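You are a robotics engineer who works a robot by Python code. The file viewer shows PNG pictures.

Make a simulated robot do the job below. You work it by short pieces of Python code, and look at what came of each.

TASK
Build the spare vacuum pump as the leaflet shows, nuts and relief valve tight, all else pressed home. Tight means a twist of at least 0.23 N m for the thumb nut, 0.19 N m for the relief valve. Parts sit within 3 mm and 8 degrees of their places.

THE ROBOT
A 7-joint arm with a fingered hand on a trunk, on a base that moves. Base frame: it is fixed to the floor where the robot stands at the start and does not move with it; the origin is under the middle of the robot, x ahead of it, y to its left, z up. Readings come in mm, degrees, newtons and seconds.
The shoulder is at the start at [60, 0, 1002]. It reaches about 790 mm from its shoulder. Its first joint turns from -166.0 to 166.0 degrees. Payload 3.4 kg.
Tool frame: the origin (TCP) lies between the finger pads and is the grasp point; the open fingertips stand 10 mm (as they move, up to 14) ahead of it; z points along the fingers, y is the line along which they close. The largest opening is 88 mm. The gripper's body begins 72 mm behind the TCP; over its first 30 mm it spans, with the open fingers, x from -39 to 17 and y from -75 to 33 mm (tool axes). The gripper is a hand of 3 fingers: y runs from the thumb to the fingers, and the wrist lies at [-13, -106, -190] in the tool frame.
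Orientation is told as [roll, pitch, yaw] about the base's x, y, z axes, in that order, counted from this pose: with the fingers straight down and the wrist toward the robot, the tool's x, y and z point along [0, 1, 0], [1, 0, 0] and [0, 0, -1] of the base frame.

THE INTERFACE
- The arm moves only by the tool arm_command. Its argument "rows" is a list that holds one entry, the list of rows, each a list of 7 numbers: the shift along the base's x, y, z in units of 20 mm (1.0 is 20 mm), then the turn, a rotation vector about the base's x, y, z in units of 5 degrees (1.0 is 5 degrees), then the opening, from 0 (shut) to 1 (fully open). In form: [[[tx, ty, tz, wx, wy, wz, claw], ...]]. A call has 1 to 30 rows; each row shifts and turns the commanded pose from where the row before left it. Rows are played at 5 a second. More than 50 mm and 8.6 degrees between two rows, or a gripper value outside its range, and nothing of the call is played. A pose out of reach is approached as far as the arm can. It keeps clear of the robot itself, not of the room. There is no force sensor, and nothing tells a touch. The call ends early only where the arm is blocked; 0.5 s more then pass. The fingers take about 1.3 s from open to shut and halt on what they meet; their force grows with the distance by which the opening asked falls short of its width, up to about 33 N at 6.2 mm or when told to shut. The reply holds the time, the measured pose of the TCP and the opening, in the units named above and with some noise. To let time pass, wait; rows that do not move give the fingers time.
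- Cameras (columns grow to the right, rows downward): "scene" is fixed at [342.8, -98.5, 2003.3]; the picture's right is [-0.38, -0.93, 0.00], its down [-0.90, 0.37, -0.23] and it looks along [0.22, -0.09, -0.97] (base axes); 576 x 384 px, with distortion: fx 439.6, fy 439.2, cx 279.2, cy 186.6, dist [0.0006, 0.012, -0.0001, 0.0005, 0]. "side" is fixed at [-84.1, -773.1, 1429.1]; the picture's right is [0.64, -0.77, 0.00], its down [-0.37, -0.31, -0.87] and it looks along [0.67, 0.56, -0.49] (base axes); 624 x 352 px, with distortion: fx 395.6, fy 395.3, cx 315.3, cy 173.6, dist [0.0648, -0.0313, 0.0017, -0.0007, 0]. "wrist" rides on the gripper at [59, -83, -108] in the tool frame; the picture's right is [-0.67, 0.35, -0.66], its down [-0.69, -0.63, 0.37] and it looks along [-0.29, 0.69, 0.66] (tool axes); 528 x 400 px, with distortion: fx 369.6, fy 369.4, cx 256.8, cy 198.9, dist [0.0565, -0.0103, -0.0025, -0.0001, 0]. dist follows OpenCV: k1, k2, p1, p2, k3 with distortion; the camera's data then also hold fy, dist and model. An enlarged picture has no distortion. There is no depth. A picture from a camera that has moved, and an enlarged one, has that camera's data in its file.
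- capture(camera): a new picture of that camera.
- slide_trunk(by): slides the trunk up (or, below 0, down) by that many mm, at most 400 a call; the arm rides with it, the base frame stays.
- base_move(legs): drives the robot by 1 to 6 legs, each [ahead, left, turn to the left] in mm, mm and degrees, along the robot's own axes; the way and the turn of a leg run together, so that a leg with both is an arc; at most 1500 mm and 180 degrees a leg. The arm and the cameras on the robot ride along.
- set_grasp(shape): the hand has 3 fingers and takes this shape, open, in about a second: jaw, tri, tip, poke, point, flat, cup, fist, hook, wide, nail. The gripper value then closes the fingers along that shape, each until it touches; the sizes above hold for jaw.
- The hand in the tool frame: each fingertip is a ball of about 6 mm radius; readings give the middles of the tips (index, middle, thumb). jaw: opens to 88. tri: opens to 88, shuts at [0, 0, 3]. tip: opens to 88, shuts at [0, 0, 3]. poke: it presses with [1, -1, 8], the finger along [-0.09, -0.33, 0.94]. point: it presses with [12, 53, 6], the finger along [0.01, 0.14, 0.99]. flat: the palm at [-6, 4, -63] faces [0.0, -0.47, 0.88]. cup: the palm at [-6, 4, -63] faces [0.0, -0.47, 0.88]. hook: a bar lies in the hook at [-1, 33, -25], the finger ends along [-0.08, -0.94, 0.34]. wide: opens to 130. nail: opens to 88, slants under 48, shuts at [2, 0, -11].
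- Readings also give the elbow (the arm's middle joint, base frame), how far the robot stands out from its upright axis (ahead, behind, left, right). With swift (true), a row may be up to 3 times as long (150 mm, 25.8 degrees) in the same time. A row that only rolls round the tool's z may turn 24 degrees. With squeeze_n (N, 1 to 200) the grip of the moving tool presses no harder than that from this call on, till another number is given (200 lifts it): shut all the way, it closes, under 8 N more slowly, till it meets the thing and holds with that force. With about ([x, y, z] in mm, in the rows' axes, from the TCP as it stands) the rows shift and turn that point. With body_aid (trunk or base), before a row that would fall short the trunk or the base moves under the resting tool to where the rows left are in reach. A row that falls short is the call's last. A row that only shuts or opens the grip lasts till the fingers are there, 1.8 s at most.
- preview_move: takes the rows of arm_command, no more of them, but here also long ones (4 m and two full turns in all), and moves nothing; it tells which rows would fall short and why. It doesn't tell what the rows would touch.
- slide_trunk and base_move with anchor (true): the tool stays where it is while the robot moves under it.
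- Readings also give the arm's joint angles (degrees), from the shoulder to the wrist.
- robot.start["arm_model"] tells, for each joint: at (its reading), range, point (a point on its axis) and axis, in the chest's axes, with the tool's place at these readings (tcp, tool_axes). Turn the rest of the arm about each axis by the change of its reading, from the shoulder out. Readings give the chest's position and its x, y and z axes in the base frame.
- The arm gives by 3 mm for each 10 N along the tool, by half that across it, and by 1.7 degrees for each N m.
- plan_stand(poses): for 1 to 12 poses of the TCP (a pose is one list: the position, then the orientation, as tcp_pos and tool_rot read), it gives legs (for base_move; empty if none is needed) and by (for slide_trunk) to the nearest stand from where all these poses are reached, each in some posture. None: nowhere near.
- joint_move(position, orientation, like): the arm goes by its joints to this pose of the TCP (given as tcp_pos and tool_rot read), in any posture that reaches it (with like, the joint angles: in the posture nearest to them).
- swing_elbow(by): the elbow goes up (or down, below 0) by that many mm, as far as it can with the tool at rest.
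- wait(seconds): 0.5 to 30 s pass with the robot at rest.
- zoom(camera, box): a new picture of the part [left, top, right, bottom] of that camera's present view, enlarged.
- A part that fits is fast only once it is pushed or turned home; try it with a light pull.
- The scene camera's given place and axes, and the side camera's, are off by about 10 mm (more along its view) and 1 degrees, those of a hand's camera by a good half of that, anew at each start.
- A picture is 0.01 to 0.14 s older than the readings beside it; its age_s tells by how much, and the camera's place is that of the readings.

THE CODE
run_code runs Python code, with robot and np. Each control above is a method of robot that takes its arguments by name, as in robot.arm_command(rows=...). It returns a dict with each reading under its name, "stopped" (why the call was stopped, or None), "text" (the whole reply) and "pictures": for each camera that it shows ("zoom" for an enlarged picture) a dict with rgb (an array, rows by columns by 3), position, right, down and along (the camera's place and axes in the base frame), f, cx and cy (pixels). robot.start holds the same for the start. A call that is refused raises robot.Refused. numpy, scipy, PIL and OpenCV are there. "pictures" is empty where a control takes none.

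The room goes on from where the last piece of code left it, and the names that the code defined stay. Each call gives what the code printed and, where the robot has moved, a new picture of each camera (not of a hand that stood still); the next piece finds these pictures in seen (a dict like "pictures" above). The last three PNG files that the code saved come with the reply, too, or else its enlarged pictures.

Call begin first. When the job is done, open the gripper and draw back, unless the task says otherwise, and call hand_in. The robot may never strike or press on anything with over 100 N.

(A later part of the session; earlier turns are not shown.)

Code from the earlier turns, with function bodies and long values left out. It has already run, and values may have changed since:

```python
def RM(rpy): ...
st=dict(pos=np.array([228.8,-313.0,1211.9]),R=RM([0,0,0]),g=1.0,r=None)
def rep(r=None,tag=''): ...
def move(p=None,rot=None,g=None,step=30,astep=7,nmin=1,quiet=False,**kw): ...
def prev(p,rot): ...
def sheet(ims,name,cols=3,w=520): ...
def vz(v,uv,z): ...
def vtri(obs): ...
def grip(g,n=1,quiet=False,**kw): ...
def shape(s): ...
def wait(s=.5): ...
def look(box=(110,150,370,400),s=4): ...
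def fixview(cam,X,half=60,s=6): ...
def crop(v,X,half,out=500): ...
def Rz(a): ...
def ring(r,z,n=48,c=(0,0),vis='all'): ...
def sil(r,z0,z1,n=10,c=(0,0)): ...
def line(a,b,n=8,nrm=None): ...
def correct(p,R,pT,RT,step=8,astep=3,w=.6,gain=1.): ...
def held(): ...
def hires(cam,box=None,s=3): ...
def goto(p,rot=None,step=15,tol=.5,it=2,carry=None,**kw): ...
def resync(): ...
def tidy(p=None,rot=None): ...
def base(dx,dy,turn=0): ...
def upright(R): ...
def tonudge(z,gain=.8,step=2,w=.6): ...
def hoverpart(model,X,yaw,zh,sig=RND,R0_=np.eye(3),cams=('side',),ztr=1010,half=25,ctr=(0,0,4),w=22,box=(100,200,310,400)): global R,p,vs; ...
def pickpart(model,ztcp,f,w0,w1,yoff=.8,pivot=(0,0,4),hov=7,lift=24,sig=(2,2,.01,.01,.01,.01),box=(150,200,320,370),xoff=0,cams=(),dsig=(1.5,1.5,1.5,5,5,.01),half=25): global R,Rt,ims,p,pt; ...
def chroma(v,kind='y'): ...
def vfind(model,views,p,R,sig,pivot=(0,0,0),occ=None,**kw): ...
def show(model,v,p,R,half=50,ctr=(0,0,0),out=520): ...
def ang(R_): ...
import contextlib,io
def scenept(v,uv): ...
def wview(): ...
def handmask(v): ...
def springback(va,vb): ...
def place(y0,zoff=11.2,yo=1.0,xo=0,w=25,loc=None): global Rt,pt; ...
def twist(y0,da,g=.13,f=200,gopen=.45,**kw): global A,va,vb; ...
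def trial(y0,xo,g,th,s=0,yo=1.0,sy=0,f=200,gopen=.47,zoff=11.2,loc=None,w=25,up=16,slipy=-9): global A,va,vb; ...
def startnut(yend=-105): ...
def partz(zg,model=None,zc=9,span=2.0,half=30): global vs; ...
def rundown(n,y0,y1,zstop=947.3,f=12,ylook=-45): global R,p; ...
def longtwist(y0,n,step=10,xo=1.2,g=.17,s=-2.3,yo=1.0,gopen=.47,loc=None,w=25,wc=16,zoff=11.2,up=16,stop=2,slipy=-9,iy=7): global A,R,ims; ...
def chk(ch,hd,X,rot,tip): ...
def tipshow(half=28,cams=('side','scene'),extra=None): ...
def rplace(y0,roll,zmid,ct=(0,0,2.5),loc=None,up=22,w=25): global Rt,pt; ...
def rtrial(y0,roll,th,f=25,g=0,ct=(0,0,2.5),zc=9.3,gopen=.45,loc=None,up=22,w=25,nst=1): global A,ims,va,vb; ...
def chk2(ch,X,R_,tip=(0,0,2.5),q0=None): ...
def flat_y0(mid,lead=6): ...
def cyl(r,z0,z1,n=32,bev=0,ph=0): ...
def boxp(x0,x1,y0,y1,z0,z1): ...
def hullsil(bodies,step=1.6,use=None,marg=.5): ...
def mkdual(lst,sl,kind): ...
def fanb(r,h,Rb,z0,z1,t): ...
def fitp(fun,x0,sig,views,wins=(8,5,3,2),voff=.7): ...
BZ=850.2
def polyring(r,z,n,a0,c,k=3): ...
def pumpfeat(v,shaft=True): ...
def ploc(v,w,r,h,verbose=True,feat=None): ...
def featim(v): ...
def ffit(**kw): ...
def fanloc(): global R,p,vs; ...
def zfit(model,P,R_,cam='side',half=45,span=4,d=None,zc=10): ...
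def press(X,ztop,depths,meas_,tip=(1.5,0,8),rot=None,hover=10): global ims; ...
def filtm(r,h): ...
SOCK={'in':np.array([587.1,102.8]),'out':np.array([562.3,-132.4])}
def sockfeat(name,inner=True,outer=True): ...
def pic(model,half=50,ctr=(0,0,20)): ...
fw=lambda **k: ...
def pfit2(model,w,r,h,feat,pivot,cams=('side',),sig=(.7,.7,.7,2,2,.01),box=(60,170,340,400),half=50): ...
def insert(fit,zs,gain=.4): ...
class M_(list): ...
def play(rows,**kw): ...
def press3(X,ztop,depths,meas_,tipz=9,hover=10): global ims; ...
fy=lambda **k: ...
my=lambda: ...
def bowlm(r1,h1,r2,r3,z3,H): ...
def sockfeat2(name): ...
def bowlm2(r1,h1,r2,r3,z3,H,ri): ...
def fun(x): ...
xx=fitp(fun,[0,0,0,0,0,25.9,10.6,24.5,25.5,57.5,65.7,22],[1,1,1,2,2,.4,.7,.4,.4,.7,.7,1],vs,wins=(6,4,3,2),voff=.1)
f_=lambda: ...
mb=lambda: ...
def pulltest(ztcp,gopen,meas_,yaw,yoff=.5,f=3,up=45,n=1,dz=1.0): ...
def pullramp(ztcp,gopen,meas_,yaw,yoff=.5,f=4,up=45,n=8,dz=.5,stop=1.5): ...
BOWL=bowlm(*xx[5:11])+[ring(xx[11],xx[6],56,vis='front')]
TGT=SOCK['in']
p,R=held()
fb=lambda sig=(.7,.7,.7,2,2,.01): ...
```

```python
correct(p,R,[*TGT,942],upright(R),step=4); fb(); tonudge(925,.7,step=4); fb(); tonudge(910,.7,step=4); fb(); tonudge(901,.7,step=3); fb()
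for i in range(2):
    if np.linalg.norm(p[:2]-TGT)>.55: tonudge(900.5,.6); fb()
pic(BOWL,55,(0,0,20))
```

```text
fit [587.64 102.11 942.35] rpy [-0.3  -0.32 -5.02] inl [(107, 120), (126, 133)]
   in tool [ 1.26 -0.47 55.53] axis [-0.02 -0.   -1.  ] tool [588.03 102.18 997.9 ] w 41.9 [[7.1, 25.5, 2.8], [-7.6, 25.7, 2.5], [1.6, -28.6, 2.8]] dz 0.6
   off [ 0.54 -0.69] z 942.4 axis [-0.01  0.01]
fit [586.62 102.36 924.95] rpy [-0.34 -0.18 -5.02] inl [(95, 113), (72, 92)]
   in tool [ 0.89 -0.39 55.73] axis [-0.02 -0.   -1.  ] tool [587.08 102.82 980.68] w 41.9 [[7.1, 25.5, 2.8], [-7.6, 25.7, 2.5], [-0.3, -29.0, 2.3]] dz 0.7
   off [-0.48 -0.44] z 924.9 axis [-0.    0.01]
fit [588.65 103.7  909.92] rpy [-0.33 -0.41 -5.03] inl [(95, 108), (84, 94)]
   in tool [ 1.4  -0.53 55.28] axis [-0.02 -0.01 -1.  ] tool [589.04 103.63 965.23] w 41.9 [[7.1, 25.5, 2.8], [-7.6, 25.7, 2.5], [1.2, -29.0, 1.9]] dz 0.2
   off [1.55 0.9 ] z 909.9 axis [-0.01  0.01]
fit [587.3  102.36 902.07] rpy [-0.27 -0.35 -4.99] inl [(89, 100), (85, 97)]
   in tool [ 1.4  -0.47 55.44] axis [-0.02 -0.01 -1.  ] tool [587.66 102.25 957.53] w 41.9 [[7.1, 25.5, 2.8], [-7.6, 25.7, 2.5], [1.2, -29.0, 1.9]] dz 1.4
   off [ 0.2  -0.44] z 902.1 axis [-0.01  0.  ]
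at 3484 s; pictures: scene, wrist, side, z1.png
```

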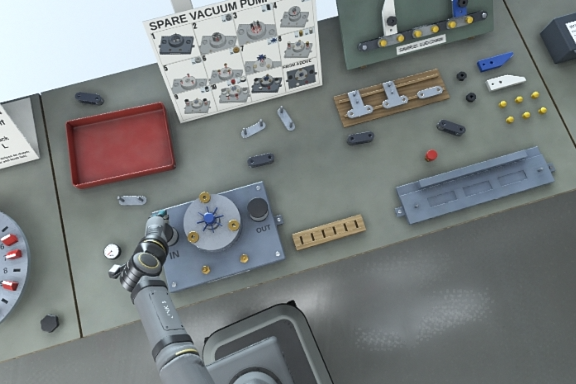

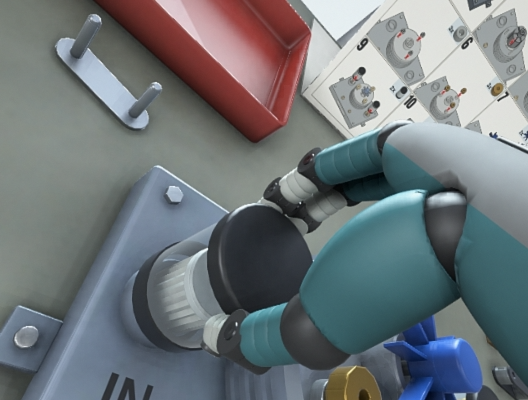

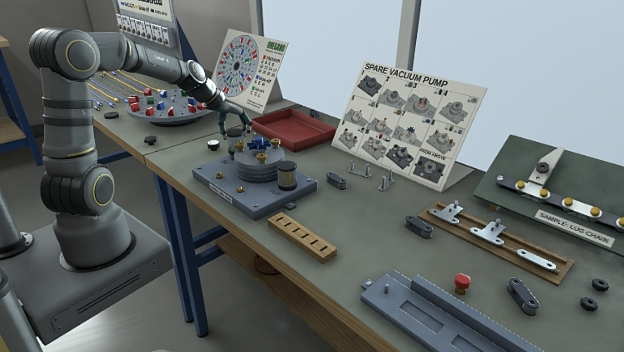

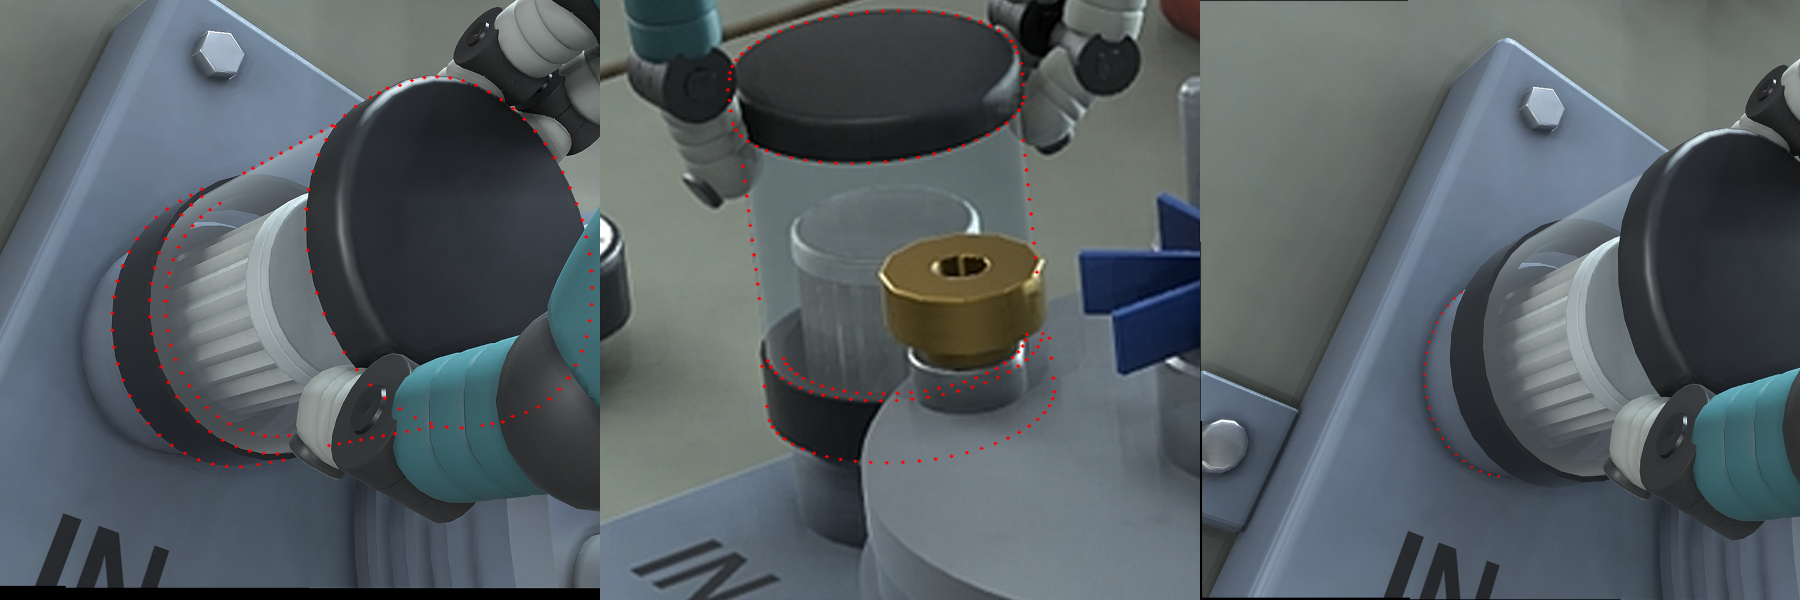

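```python
if insert(fb,(899,896.5,894,891,888,885,882.3),.4):
    move(st['pos']+[0,0,-2.5],step=2,quiet=True); wait(.6); fb()
pic(BOWL,55,(0,0,20))
```

```text
fit [587.12 102.12 898.59] rpy [-0.39 -0.19 -5.02] inl [(93, 102), (84, 99)]
   in tool [ 1.06 -0.48 55.46] axis [-0.02 -0.   -1.  ] tool [587.65 102.36 954.05] w 41.6 [[7.1, 25.5, 2.8], [-7.6, 25.7, 2.5], [-0.3, -28.7, 3.4]] dz 1.0
   off [ 0.02 -0.68] z 898.6 axis [-0.    0.01]
fit [586.54 102.59 896.56] rpy [-0.36 -0.32 -4.99] inl [(88, 104), (88, 98)]
   in tool [ 1.08 -0.54 55.31] axis [-0.02 -0.   -1.  ] tool [587.04 102.74 951.88] w 41.6 [[7.1, 25.5, 2.8], [-7.6, 25.7, 2.5], [-0.3, -28.7, 3.4]] dz 0.9
   off [-0.56 -0.21] z 896.6 axis [-0.01  0.01]
fit [587.03 102.48 894.07] rpy [ 0.09 -0.33 -5.  ] inl [(97, 106), (90, 108)]
   in tool [ 1.5  -0.48 55.49] axis [-0.03 -0.   -1.  ] tool [587.37 102.29 949.58] w 41.6 [[7.1, 25.5, 2.8], [-7.6, 25.7, 2.5], [-0.3, -28.7, 3.4]] dz 1.2
   off [-0.07 -0.32] z 894.1 axis [-0.01 -0.  ]
fit [586.83 102.04 890.95] rpy [-0.37 -0.29 -5.  ] inl [(87, 100), (79, 95)]
   in tool [ 1.14 -0.49 55.48] axis [-0.02 -0.01 -1.  ] tool [587.33 102.14 946.44] w 41.9 [[7.6, 26.2, 3.2], [-7.6, 26.6, 2.7], [0.5, -28.5, 4.1]] dz 1.1
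   off [-0.27 -0.76] z 890.9 axis [-0.    0.01]
fit [586.42 103.39 888.64] rpy [-0.47  0.59 -5.03] inl [(92, 111), (58, 92)]
   in tool [ 0.9  -1.09 55.25] axis [-0.02  0.01 -1.  ] tool [587.57 103.55 943.89] w 41.7 [[7.8, 26.4, 3.1], [-7.6, 26.6, 2.7], [0.7, -29.0, 1.8]] dz 1.5
   off [-0.68  0.59] z 888.6 axis [0.01 0.01]
fit [586.15 102.53 883.99] rpy [-0.14  0.29 -4.97] inl [(103, 120), (63, 78)]
   in tool [ 1.3  -0.97 55.18] axis [-0.02  0.01 -1.  ] tool [586.98 102.37 939.19] w 41.7 [[7.8, 26.4, 3.1], [-7.6, 26.6, 2.7], [0.7, -29.0, 1.8]] dz 0.5
   off [-0.95 -0.27] z 884.0 axis [0.01 0.  ]
fit [587.78 102.88 882.53] rpy [ 0.16  0.33 -4.99] inl [(96, 113), (51, 88)]
   in tool [ 1.6  -1.   55.19] axis [-0.03  0.01 -1.  ] tool [588.59 102.43 937.74] w 41.7 [[7.8, 26.4, 3.1], [-7.6, 26.6, 2.7], [0.7, -29.0, 1.8]] dz 0.7
   off [0.68 0.08] z 882.5 axis [ 0.01 -0.  ]
fit [586.76 102.08 882.74] rpy [-0.05  0.06 -5.1 ] inl [(93, 104), (74, 85)]
   in tool [ 1.12 -0.84 54.29] axis [-0.02 -0.   -1.  ] tool [587.76 101.92 937.04] w 41.9 [[7.8, 26.4, 3.1], [-8.3, 26.1, 2.0], [0.0, -29.6, 2.4]] dz 2.5
   off [-0.34 -0.72] z 882.7 axis [0. 0.]
at 3495 s; pictures: scene, wrist, side, z1.png
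```

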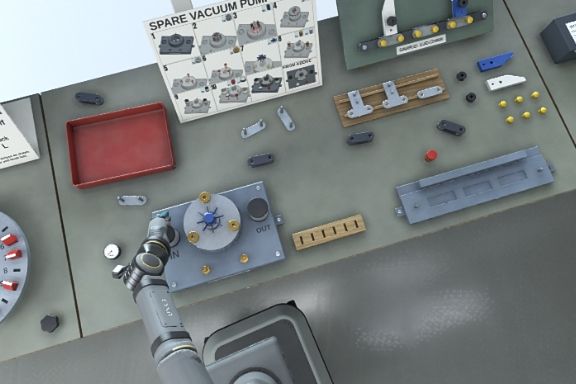

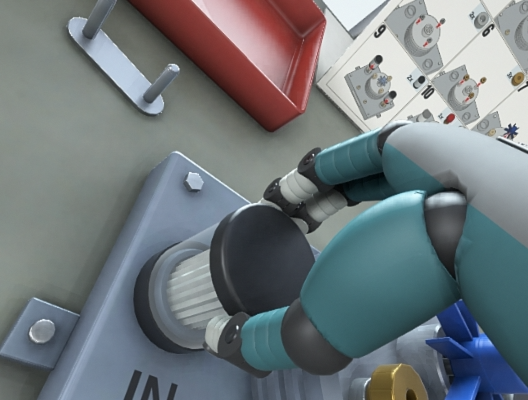

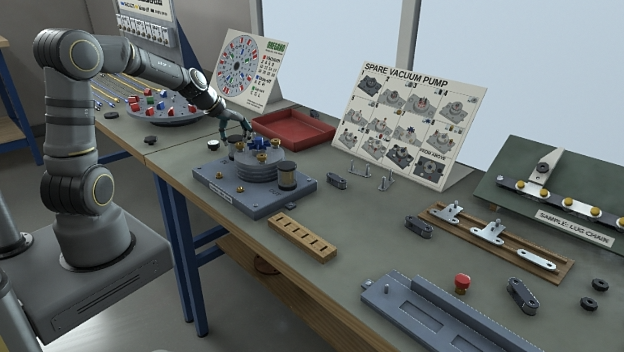

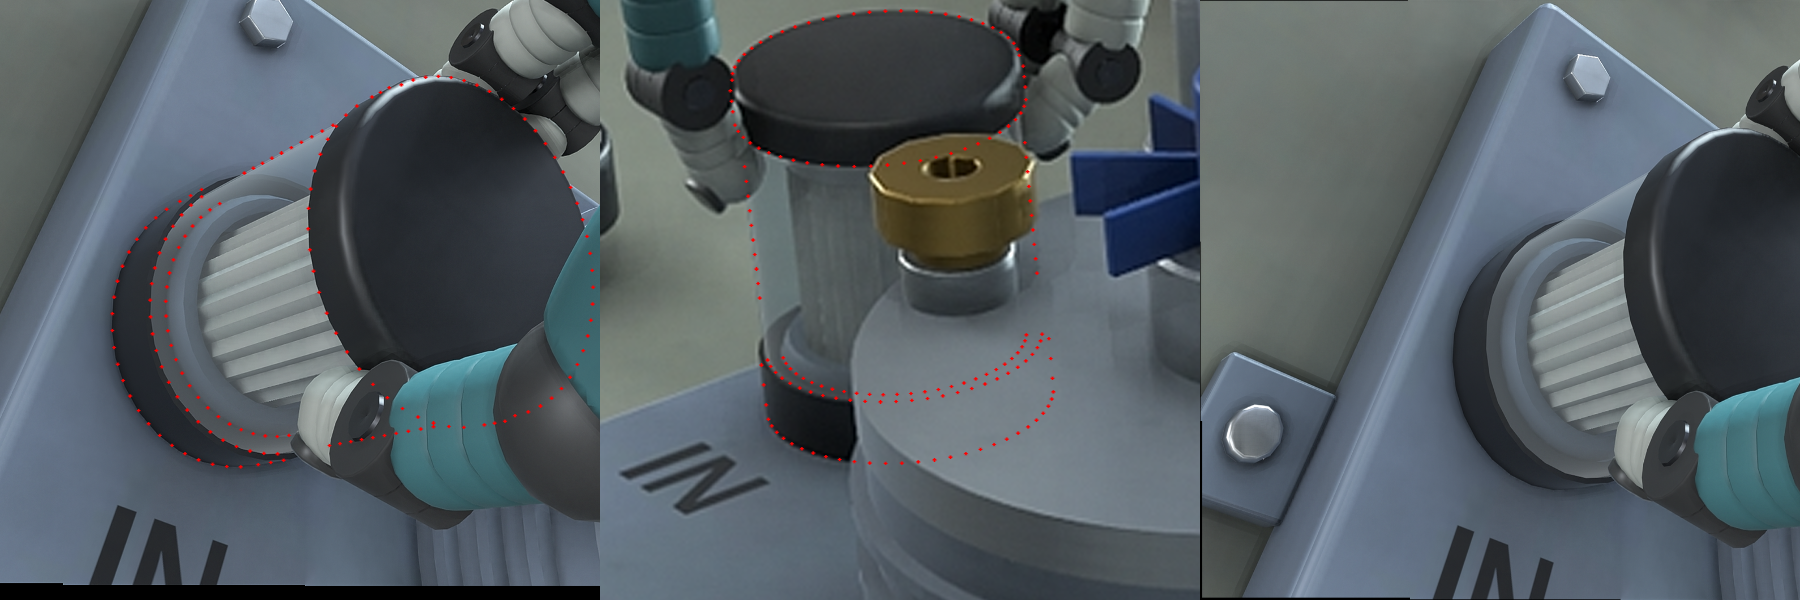

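```python
move(st['pos']+[0,0,1.5],quiet=True); grip(.78); wait(.5); move(st['pos']+[0,0,35],step=8,quiet=True); move([*TGT,985],[0,0,-20],quiet=True); wait(); resync()
Pb1=np.r_[TGT,882.2]; mb1=lambda:zfit(M_(BOWL[4:5]),Pb1,np.eye(3),zc=35,half=55)
grip(0,squeeze_n=8); wait(.8); press3(TGT,948.4,(2,6,10),mb1)
pullramp(940,.78,mb1,-20,n=5,stop=.6)
```

```text
grip 0.78 w 66.4 [[7.8, 39.8, 3.2], [-8.4, 40.2, 3.3], [-0.8, -41.1, 1.9]]
grip 0 w 0.0 [[6.7, 1.7, 2.2], [-7.9, 2.3, 2.7], [-0.3, -5.2, 3.0]]
goto [587.42 102.26 967.4 ] at [586.77 102.96 967.73] [  0.01   0.24 -19.96] cmd [586.99 102.9  967.76] w 0.0 J [-31, 5, -19, 110, -30, 37, 52]
before 882.55
depth 2 tool [588.1 103.2 957.5] F 7 [[6.7, 1.7, 2.2], [-6.3, 2.3, 2.7], [0.6, -2.9, 1.4]] part z 882.55
depth 6 tool [588.6 103.2 957.4] F 20 [[6.7, 1.7, 2.2], [-6.3, 2.3, 2.7], [0.6, -2.9, 1.4]] part z 882.55
OFF [ 1.   1.2 10.8] None
depth 10 tool [588.6 103.  958.3] F 36 [[6.7, 1.7, 2.2], [-7.0, 1.0, 3.3], [0.6, -2.9, 1.4]] part z 882.55
after 882.55
before 882.6 gripped 882.6 (cmd,tool,part) [(0.5, 0.52, -0.3), (1.0, 1.12, 1.45)] after 882.25
at 3533 s; pictures: scene, wrist, side, z1.png
```

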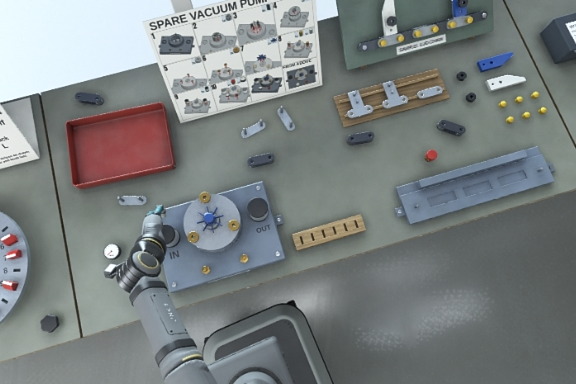

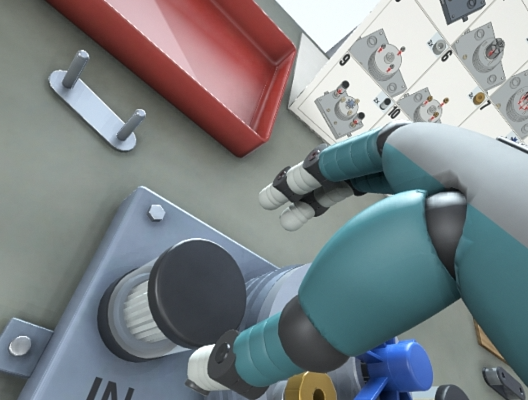

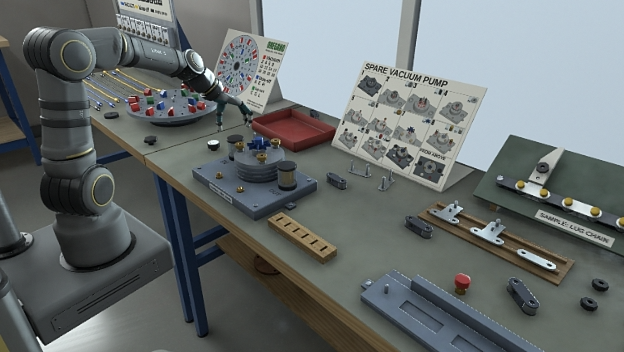

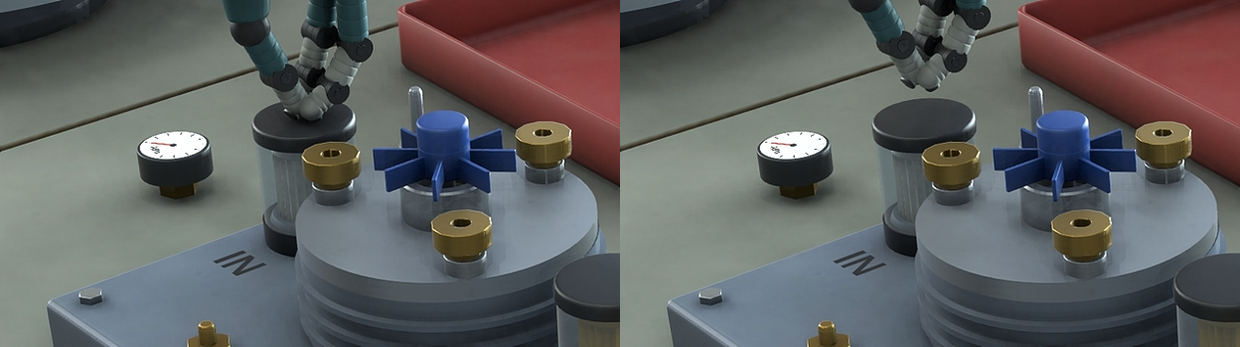

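```python
grip(0,squeeze_n=8); wait(.8); press3(TGT,948.4,(0,1,2,6,10,13,15),mb1)
pullramp(940,.78,mb1,-20,n=6,stop=.6)
```

```text
grip 0 w 0.1 [[8.2, 2.0, 3.3], [-6.3, 1.8, 3.9], [0.1, -4.0, 1.5]]
goto [588.08 102.92 967.4 ] at [587.59 103.49 966.06] [  0.05   0.14 -19.93] cmd [587.23 102.33 967.49] w 0.1 J [-30, 5, -18, 111, -30, 36, 53]
before 882.25
depth 0 tool [587.9 102.2 958.3] F 3 [[7.0, 1.9, 2.9], [-7.8, 0.4, 3.2], [-0.5, -2.9, 2.4]] part z 882.3
depth 1 tool [587.8 101.8 958.2] F 6 [[7.0, 1.9, 2.9], [-7.8, 0.4, 3.2], [-0.5, -2.9, 2.4]] part z 882.3
depth 2 tool [588.  101.7 957.9] F 8 [[7.0, 1.9, 2.9], [-7.8, 0.4, 3.2], [-0.2, -4.3, 1.8]] part z 882.3
depth 6 tool [587.7 101.4 958.3] F 23 [[6.9, 0.8, 3.6], [-7.8, 0.4, 3.2], [-0.2, -4.3, 1.8]] part z 882.55
OFF [ 1.4 -0.3  9.2] None
depth 10 tool [588.4 101.7 958.1] F 36 [[6.9, 0.8, 3.6], [-7.8, 0.4, 3.2], [-0.2, -4.3, 1.8]] part z 882.55
OFF [ 1.5 -0.3 12.2] None
depth 13 tool [588.6 101.7 957.4] F 43 [[6.9, 0.8, 3.6], [-7.8, 0.4, 3.2], [-0.2, -4.3, 1.8]] part z 882.55
after 882.55
before 882.55 gripped 882.55 (cmd,tool,part) [(0.5, 0.14, 0.05), (1.0, 0.19, 0.05), (1.5, 0.53, 0.0), (2.0, 0.78, 0.05), (2.5, 1.64, 0.05), (3.0, 2.08, 0.05)] after 882.6
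at 3574 s; pictures: scene, wrist, side, z1.png
```

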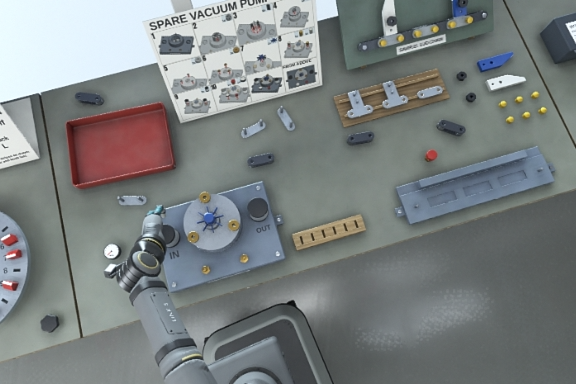

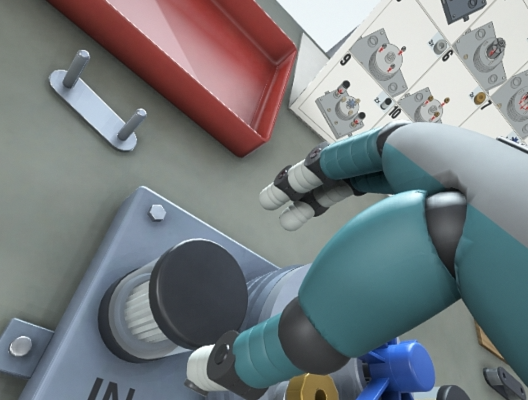

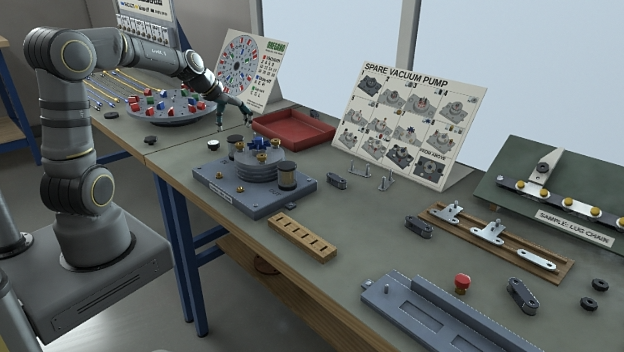

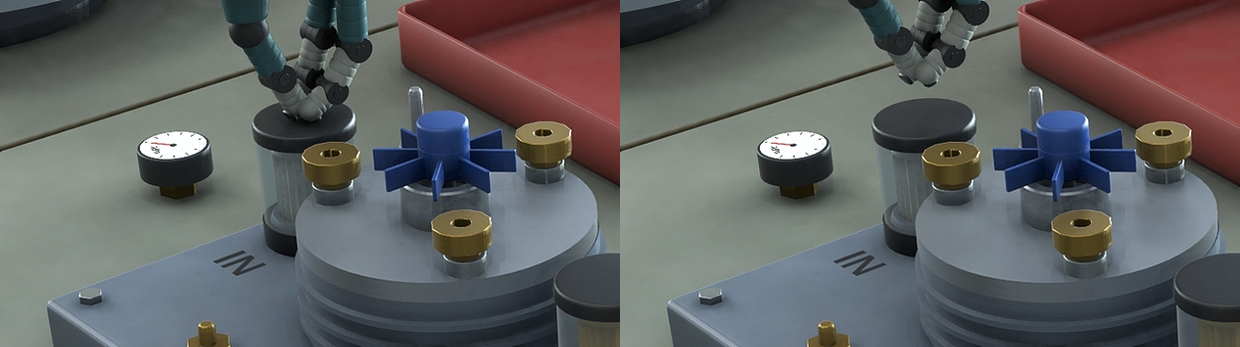

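```python
move([*st['pos'][:2],1030],quiet=True); grip(.6); move([480,30,1030],[0,0,-20],step=25,quiet=True)
NV=[]
for P,yaw in (([470,25,955],-25),([470,-75,955],-25),([478,-70,960],20)):
    move(P,[0,0,yaw],step=15); wait(); v=hires('wrist',[0,100,400,400],4); NV.append(v)
    try: ploc(v,31,[],[],feat=lambda v:pumpfeat(v,False))
    except Exception as e: print(e)
dn=fixview('side',[470,0,888],80)
sheet([crop(k,X,28,500)['rgb'] for X in ([475,49,888],[463.5,-52,888]) for k in NV+[dn]],'z1.png',4,450)
```

```text
grip 0.6 w 52.6 [[6.7, 32.1, 2.9], [-7.2, 31.5, 2.9], [1.0, -33.4, 2.9]]
 t 3579.6 pos [471.6  26.  953.5] rot [0.0, -0.4, -24.9] err [ 1.6  1.  -1.5] [-0.17 -0.36  0.1 ] w 52.9 J [-22, -23, -16, 139, -43, 36, 60] stop None
locate [-0.14 -0.21  0.08  0.08  0.02 -0.02] inl 47 / 60
 t 3581.9 pos [470.9 -73.8 954.3] rot [0.1, -0.4, -24.9] err [ 0.9  1.2 -0.7] [-0.08 -0.4   0.1 ] w 52.9 J [-23, -24, -38, 136, -40, 30, 36] stop None
locate [ 0.81 -0.82 -0.02  0.   -0.03 -0.02] inl 34 / 37
 t 3584.4 pos [480.  -71.4 959.8] rot [-0.2, -0.1, 20.1] err [ 2.  -1.4 -0.2] [-0.15 -0.16  0.1 ] w 52.9 J [-58, -47, -72, 125, -32, 43, -21] stop None
locate [ 0.27  0.66 -0.07  0.1   0.02  0.05] inl 66 / 81
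at 3585 s; pictures: scene, wrist, side, z1.png
```

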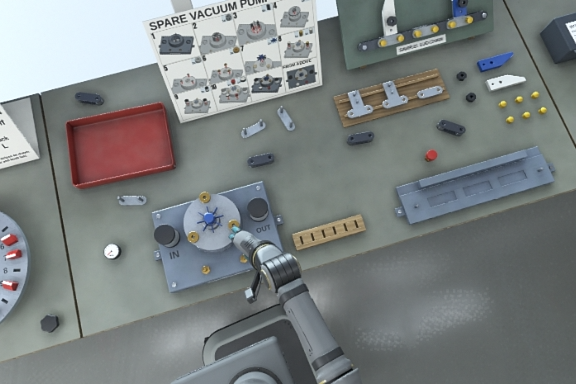

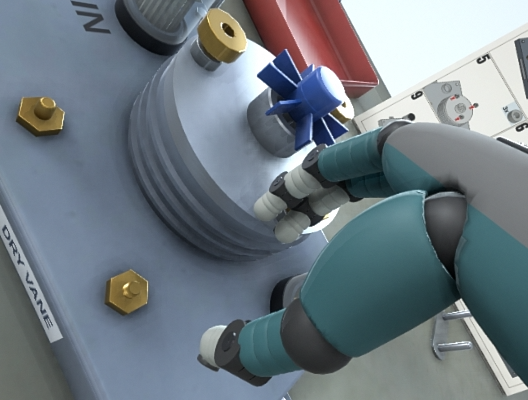

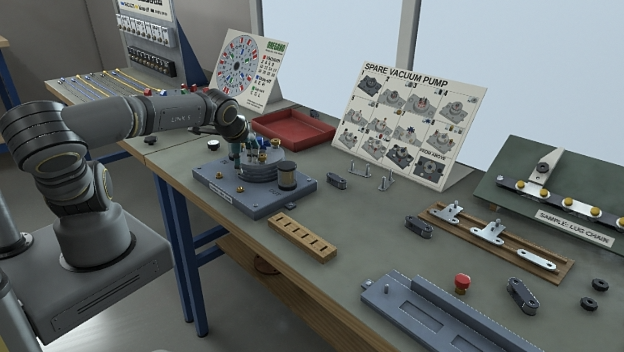

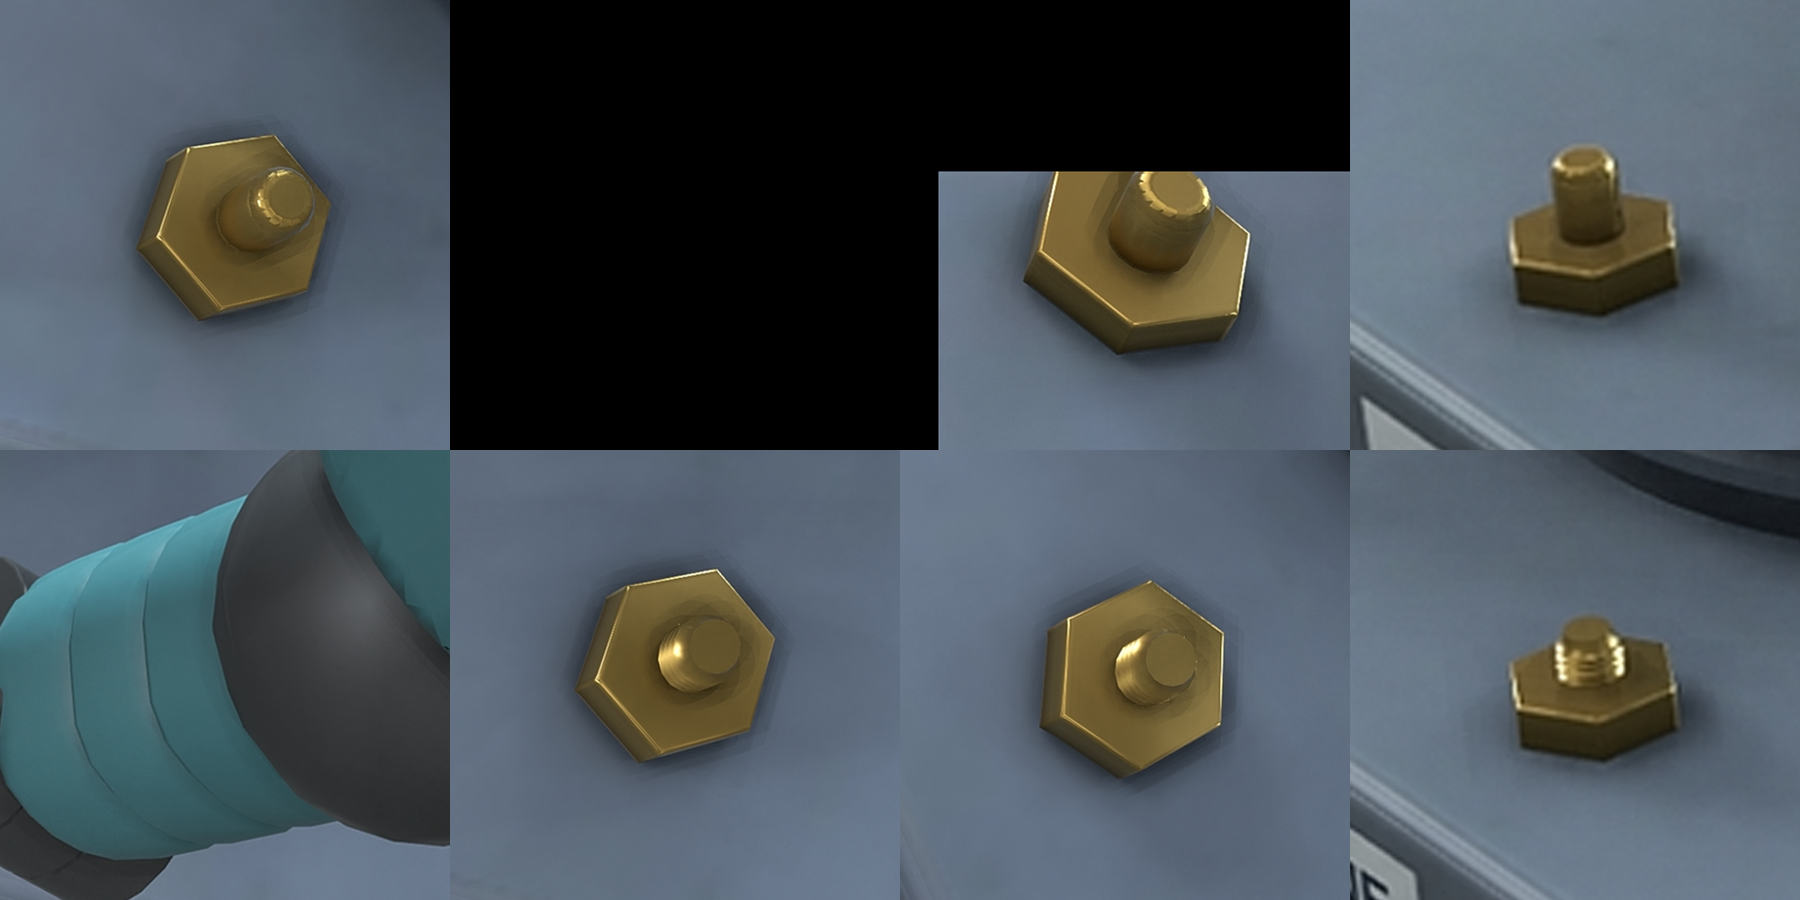

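```python
move([*st['pos'][:2],1040],step=15,quiet=True)
def nipb(Rh,h,r,H,bev=1.): return [cyl(Rh,0,h,n=6),cyl(r,h-2,H,bev=bev)]
PZ=882.2; NIP={}
def nipm(Rh,h,r,H):
    a=np.radians(np.arange(7)*60.); P=np.c_[Rh*np.cos(a),Rh*np.sin(a)]
    return [hullsil(nipb(Rh,h,r,H),step=1.2,marg=.2)]
for n,c,vv,H in (('L',(474,46.5),[NV[0],NV[2],dn],16),('R',(463.5,-52.5),[NV[1],NV[2],dn],12)):
    best=None
    for a0 in (-6,24):
        fun=lambda x:(nipm(*x[3:]),np.array([x[0],x[1],PZ]),Rz(x[2]))
        pp,RR_=vfind(mkdual([],nipm(11,5,4,H),'y'),vv,[*c,PZ],Rz(a0),(3,3,.01,.01,.01,3),(0,0,4))
        x=fitp(fun,[pp[0],pp[1],ang(RR_),11,5,4,H],[1,1,2,1,1,.5,2],[chroma(k,'y') for k in vv],wins=(6,4,3,2),voff=.4)
        NIP[n,a0]=x
sheet([show(nipm(*NIP[n,a0][3:]),k,np.r_[NIP[n,a0][:2],PZ],Rz(NIP[n,a0][2]),20,(0,0,7),400) for n,vv in (('L',[NV[0],dn]),('R',[NV[1],dn])) for a0 in (-6,24) for k in vv],'z1.png',4,400)
```

```text
fit [476.43  46.64 882.21] rpy [-0.    0.   -6.26] inl [(13, 26), (20, 23), (23, 43)]
fitp [476.22  46.74  -5.89  10.88   5.46   3.78  15.38] off [ 0.1 -0.2  0.2 -0.1 -0.4  0.3] [(11, 14), (35, 40), (56, 56)]
fit [476.46  46.72 882.21] rpy [ 0.01  0.01 -6.23] inl [(10, 24), (22, 35), (22, 46)]
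fitp [476.22  46.75  -5.91  10.88   5.47   3.78  15.38] off [ 0.1 -0.2  0.1 -0.  -0.4  0.3] [(11, 14), (36, 39), (56, 56)]
fit [465.91 -53.04 882.21] rpy [ 0.    0.   -6.12] inl [(17, 27), (43, 54), (20, 47)]
fitp [465.72 -53.07  -5.99  10.98   5.4    3.89  11.8 ] off [ 0.2 -0.1  0.1 -0.1 -0.3  0.3] [(34, 35), (45, 45), (46, 48)]
fit [465.87 -53.06 882.2 ] rpy [ 0.   -0.   53.72] inl [(21, 30), (36, 49), (22, 46)]
fitp [465.71 -53.06  53.99  10.98   5.35   3.89  11.79] off [ 0.2 -0.1  0.1 -0.1 -0.3  0.3] [(33, 35), (52, 53), (46, 48)]
at 3587 s; pictures: scene, wrist, side, z1.png
```

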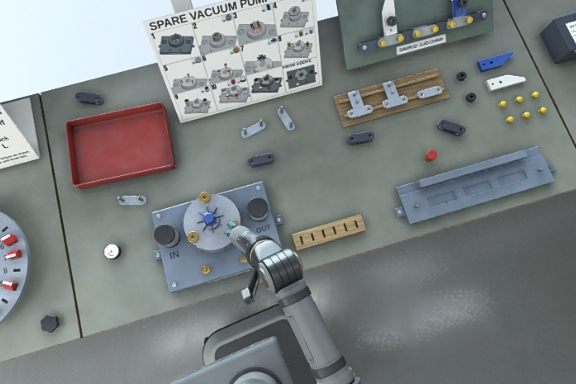

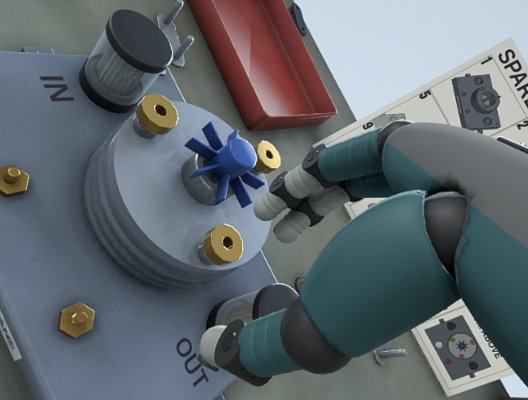

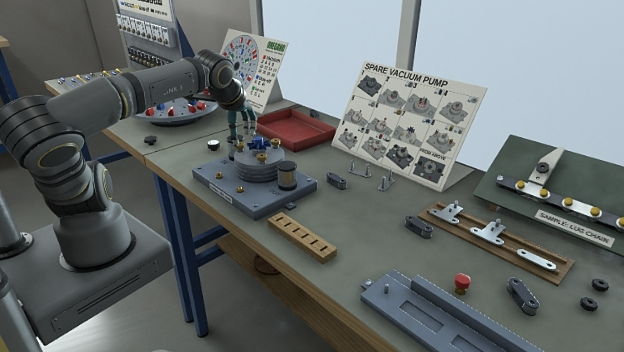

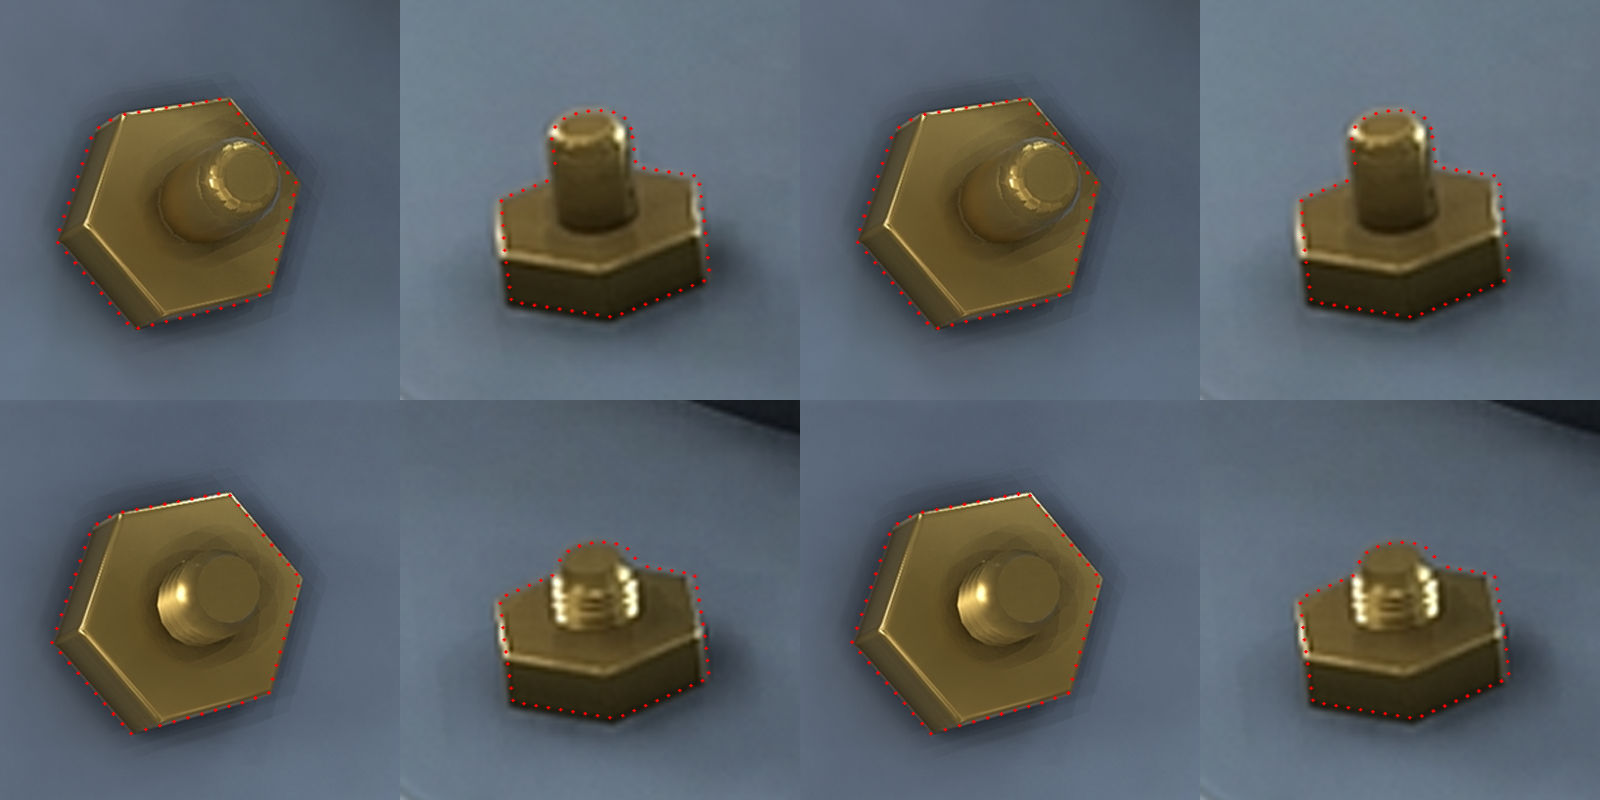

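```python
NL=np.array([476.2,46.7]); NR=np.array([465.7,-53.1])
move([*st['pos'][:2],1080],step=15,quiet=True); base(-95,0); tidy([540,60,1120]); grip(.68)
move([613,254,1010],[0,0,-15],step=25); move([613,250,925],step=15); wait(); g1=look((60,120,330,400),4)
move([570,215,925],[0,0,10],step=15); wait(); g2=hires('wrist',[100,40,330,260],4); gd=fixview('side',[613,254,865],45)
sheet([crop(k,[613,254,865],35,600)['rgb'] for k in (g1,g2,gd)],'z1.png',3,600)
```

```text
chest [-13.2, 44.1, 1002.9] [-12.8, 46.6, 0.6] tcp [ 382.82  -71.38 1079.02]
 t 3596.8 pos [ 539.6   60.9 1119.3] rot [-0.1, -0.1, 0.1] err [ 0.4   0.54 -0.18] [-0.07 -0.05  0.12] w 52.9 J [-5, 10, -6, 76, 2, 57, -1] stop None
grip 0.68 w 59.7 [[7.5, 35.3, 3.2], [-6.4, 36.1, 3.3], [-0.2, -36.0, 3.1]]
 t 3600.7 pos [ 614.6  255.5 1010.9] rot [-0.2, 0.1, -14.8] err [1.6 1.5 0.9] [-0.17  0.15  0.2 ] w 59.9 J [-27, 43, -3, 48, -24, 62, 46] stop None
 t 3602.5 pos [614.4 248.6 925.5] rot [-0.2, 0.1, -14.8] err [ 1.4 -1.4  0.5] [-0.17  0.15  0.2 ] w 59.9 J [-28, 43, -6, 63, -26, 48, 53] stop None
 t 3604.3 pos [572.  215.  926.2] rot [-0.4, -0.4, 10.3] err [2.  0.  1.2] [-0.32 -0.46  0.3 ] w 59.9 J [-12, 27, 8, 89, -18, 28, 21] stop None
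at 3605 s; pictures: scene, wrist, side, z1.png
```

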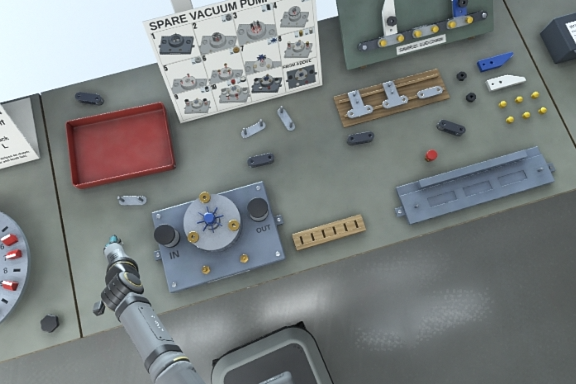

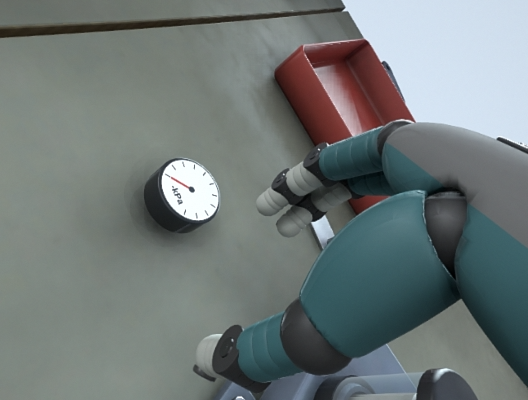

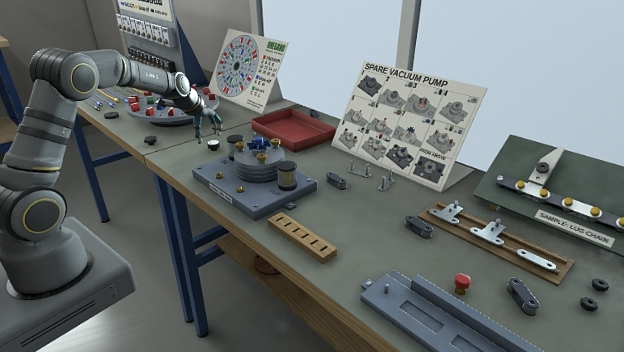

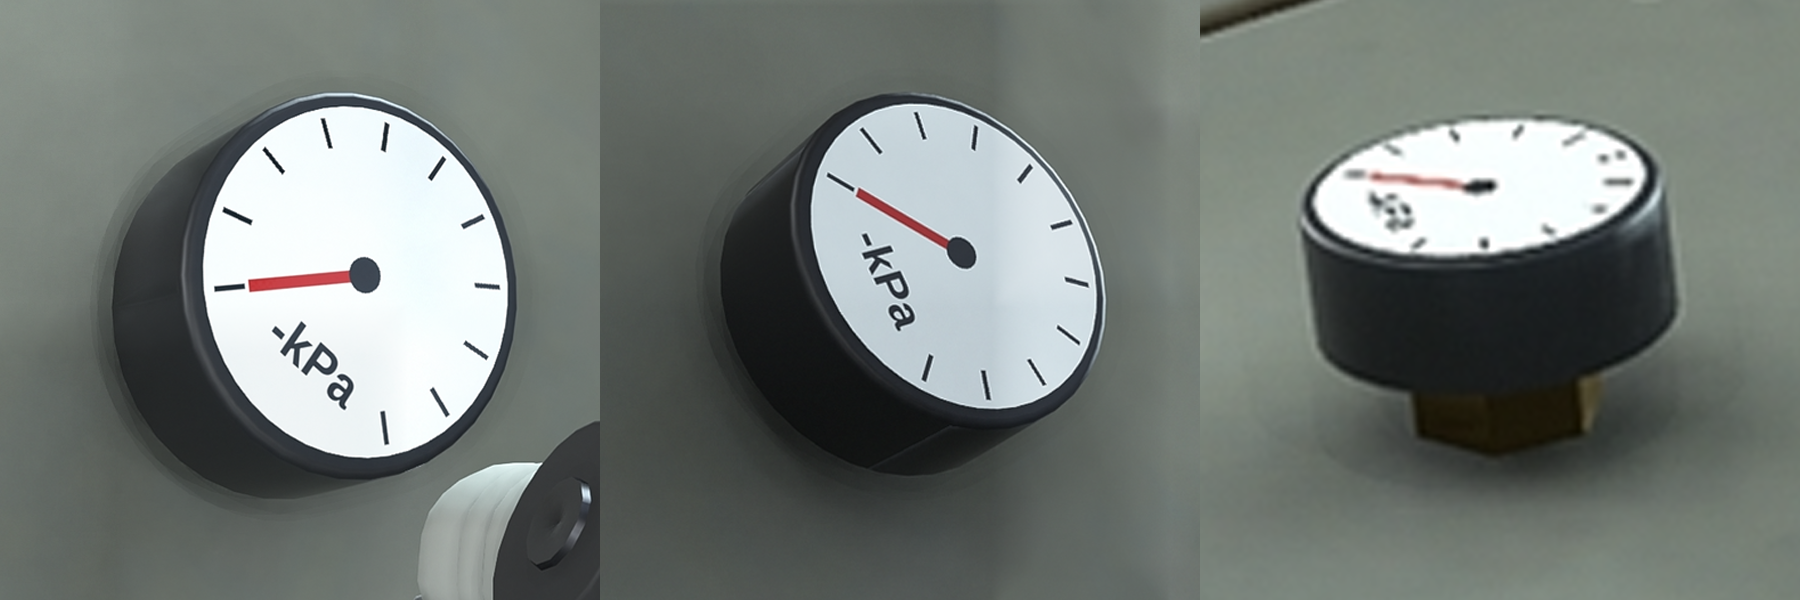

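```python
def gaugem(r,z0,H,rd): return [ring(rd,H,56),ring(r,z0+.4,48,vis='front'),sil(r,z0+1.5,H-1.5,5),ring(r-.3,H-.7,48,vis='back')]
c1=[crop(k,[613,254,865],35,600) for k in (g1,g2,gd)]
X0,e=vtri([(c1[0],(365,275)),(c1[1],(361,252)),(c1[2],(279,186))]); print(X0,e)
fun=lambda x:(gaugem(*x[2:]),np.array([x[0],x[1],BZ]),np.eye(3))
xg=fitp(fun,[X0[0],X0[1],21,12,X0[2]-BZ,19.3],[1,1,1,2,1,1],[g1,g2,gd],wins=(10,6,4,3,2),voff=.5); GAU=gaugem(*xg[2:])
for k,(a,b) in zip(c1,(((365,275),(216,289)),((361,252),(228,175)))):
    d=vz(k,b,X0[2])-vz(k,a,X0[2]); print('needle az',np.degrees(np.arctan2(d[1],d[0])))
d=vz(c1[0],(387,443),X0[2])-vz(c1[0],(365,275),X0[2]); print('last tick az',np.degrees(np.arctan2(d[1],d[0])))
sheet([show(GAU,k,np.r_[xg[:2],BZ],np.eye(3),35,(0,0,15),600) for k in (g1,g2,gd)],'z1.png',3,600)
```

```text
[612.52 254.27 879.03] [0.18, 0.19, 0.04]
fitp [612.49 254.25  20.    12.03  28.82  18.08] off [ 0.1 -0.2 -0.1  0.1  0.  -0.1] [(91, 108), (74, 89), (102, 107)]
needle az 117.40038312729877
needle az 117.59391018767711
last tick az -152.53018783557772
at 3605 s; pictures: z1.png
```

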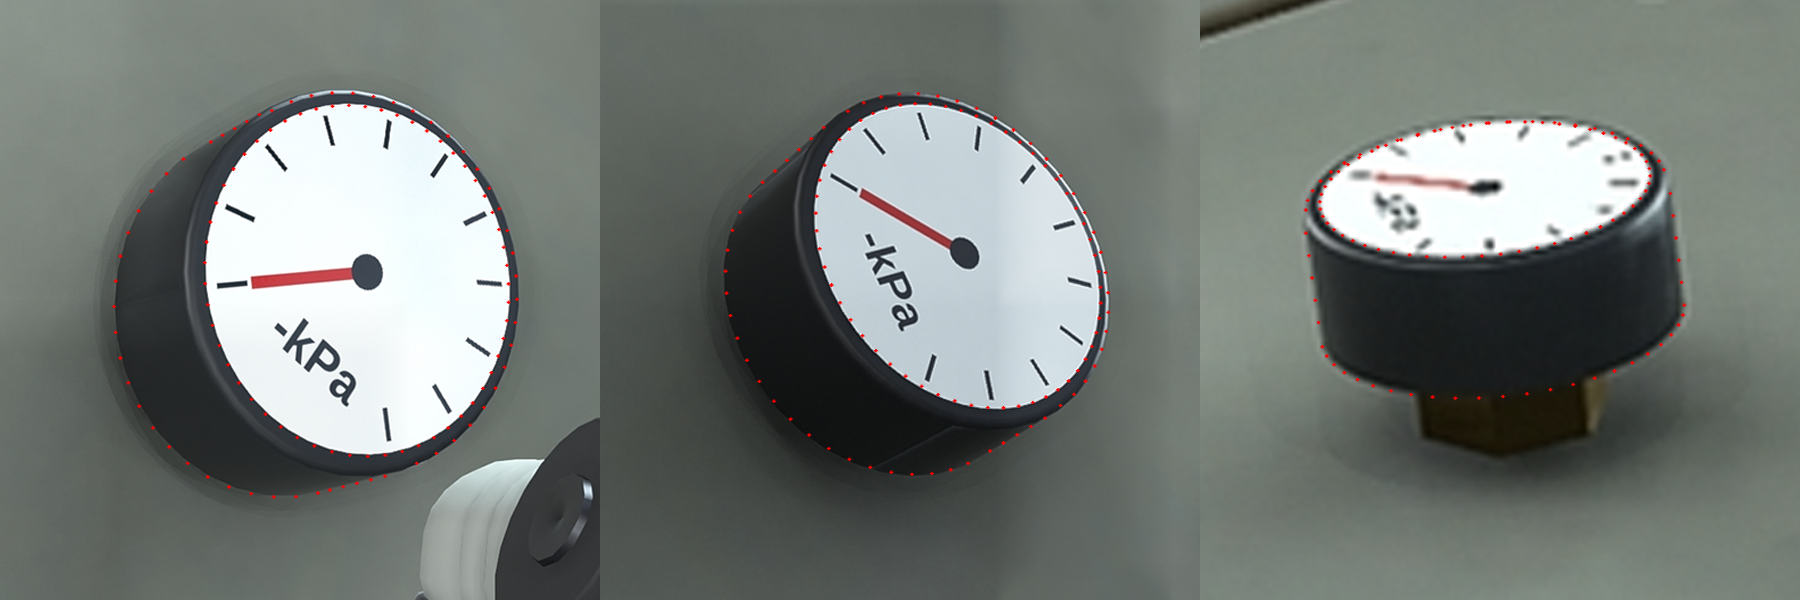

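```python
u_=np.array([np.cos(np.radians(135)),np.sin(np.radians(135)),0]); n_=np.array([-u_[1],u_[0],0]); Hg=xg[4]
GAU=gaugem(*xg[2:])+[line(u_*3+s*.6*n_+[0,0,Hg],u_*12.5+s*.6*n_+[0,0,Hg],8) for s in (1,-1)]
hoverpart(GAU,[612.5,254.3,BZ],13.5,905,sig=(2,2,.01,.01,.01,2),R0_=Rz(-17.5),half=40,ctr=(0,0,15),w=36,box=(90,160,330,400),ztr=930)
pickpart(GAU,BZ+23.5,9,36,25,yoff=.4,pivot=(0,0,20),hov=16,lift=35,sig=(2,2,.01,.01,.01,1),box=(130,170,340,380),cams=('side',),dsig=(1.5,1.5,1.5,4,4,3),half=40)
```

```text
t 3607.5 pos [614.4 253.7 905.1] rot [-0.3, 0.2, 13.3] err [ 1.9 -0.6  0.1] [-0.34  0.13 -0.2 ] w 59.9 J [-14, 41, 10, 71, -18, 33, 18] stop None
fit [611.95 254.47 850.19] rpy [ -0.     0.   -17.28] inl [(88, 107)]
goto [611.57 254.38 889.7 ] at [610.18 254.47 888.91] [-0.24  0.22 13.31] cmd [610.2  254.2  888.43] w 59.9 J [-14, 42, 9, 73, -19, 30, 19]
  centre [ 0.78 -0.31] z 850.2
  centre [ 0.79 -0.32] z 850.2
  centre [0.47 0.2 ] z 850.1
 t 3615.2 pos [612.2 252.2 874.4] rot [-0.3, 0.2, 13.4] err [ 0.74 -1.5   0.92] [-0.34  0.12 -0.1 ] w 59.9 J [-14, 43, 8, 74, -19, 28, 20] stop None
grip 0 w 31.7 [[6.9, 21.3, 4.0], [-7.9, 21.5, 4.2], [0.0, -25.2, 3.8]]
fit [611.09 254.26 884.83] rpy [ -0.71   0.23 -15.83] inl [(81, 93), (82, 98)]
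   in tool [ 0.52 -2.11 24.02] axis [ 0.    0.01 -1.  ] tool [613.32 254.38 908.84] w 31.6 [[6.9, 21.3, 4.0], [-7.7, 20.5, 3.8], [-0.1, -26.8, 3.1]] dz 0.4
at 3621 s; pictures: scene, wrist, side, z1.png
```

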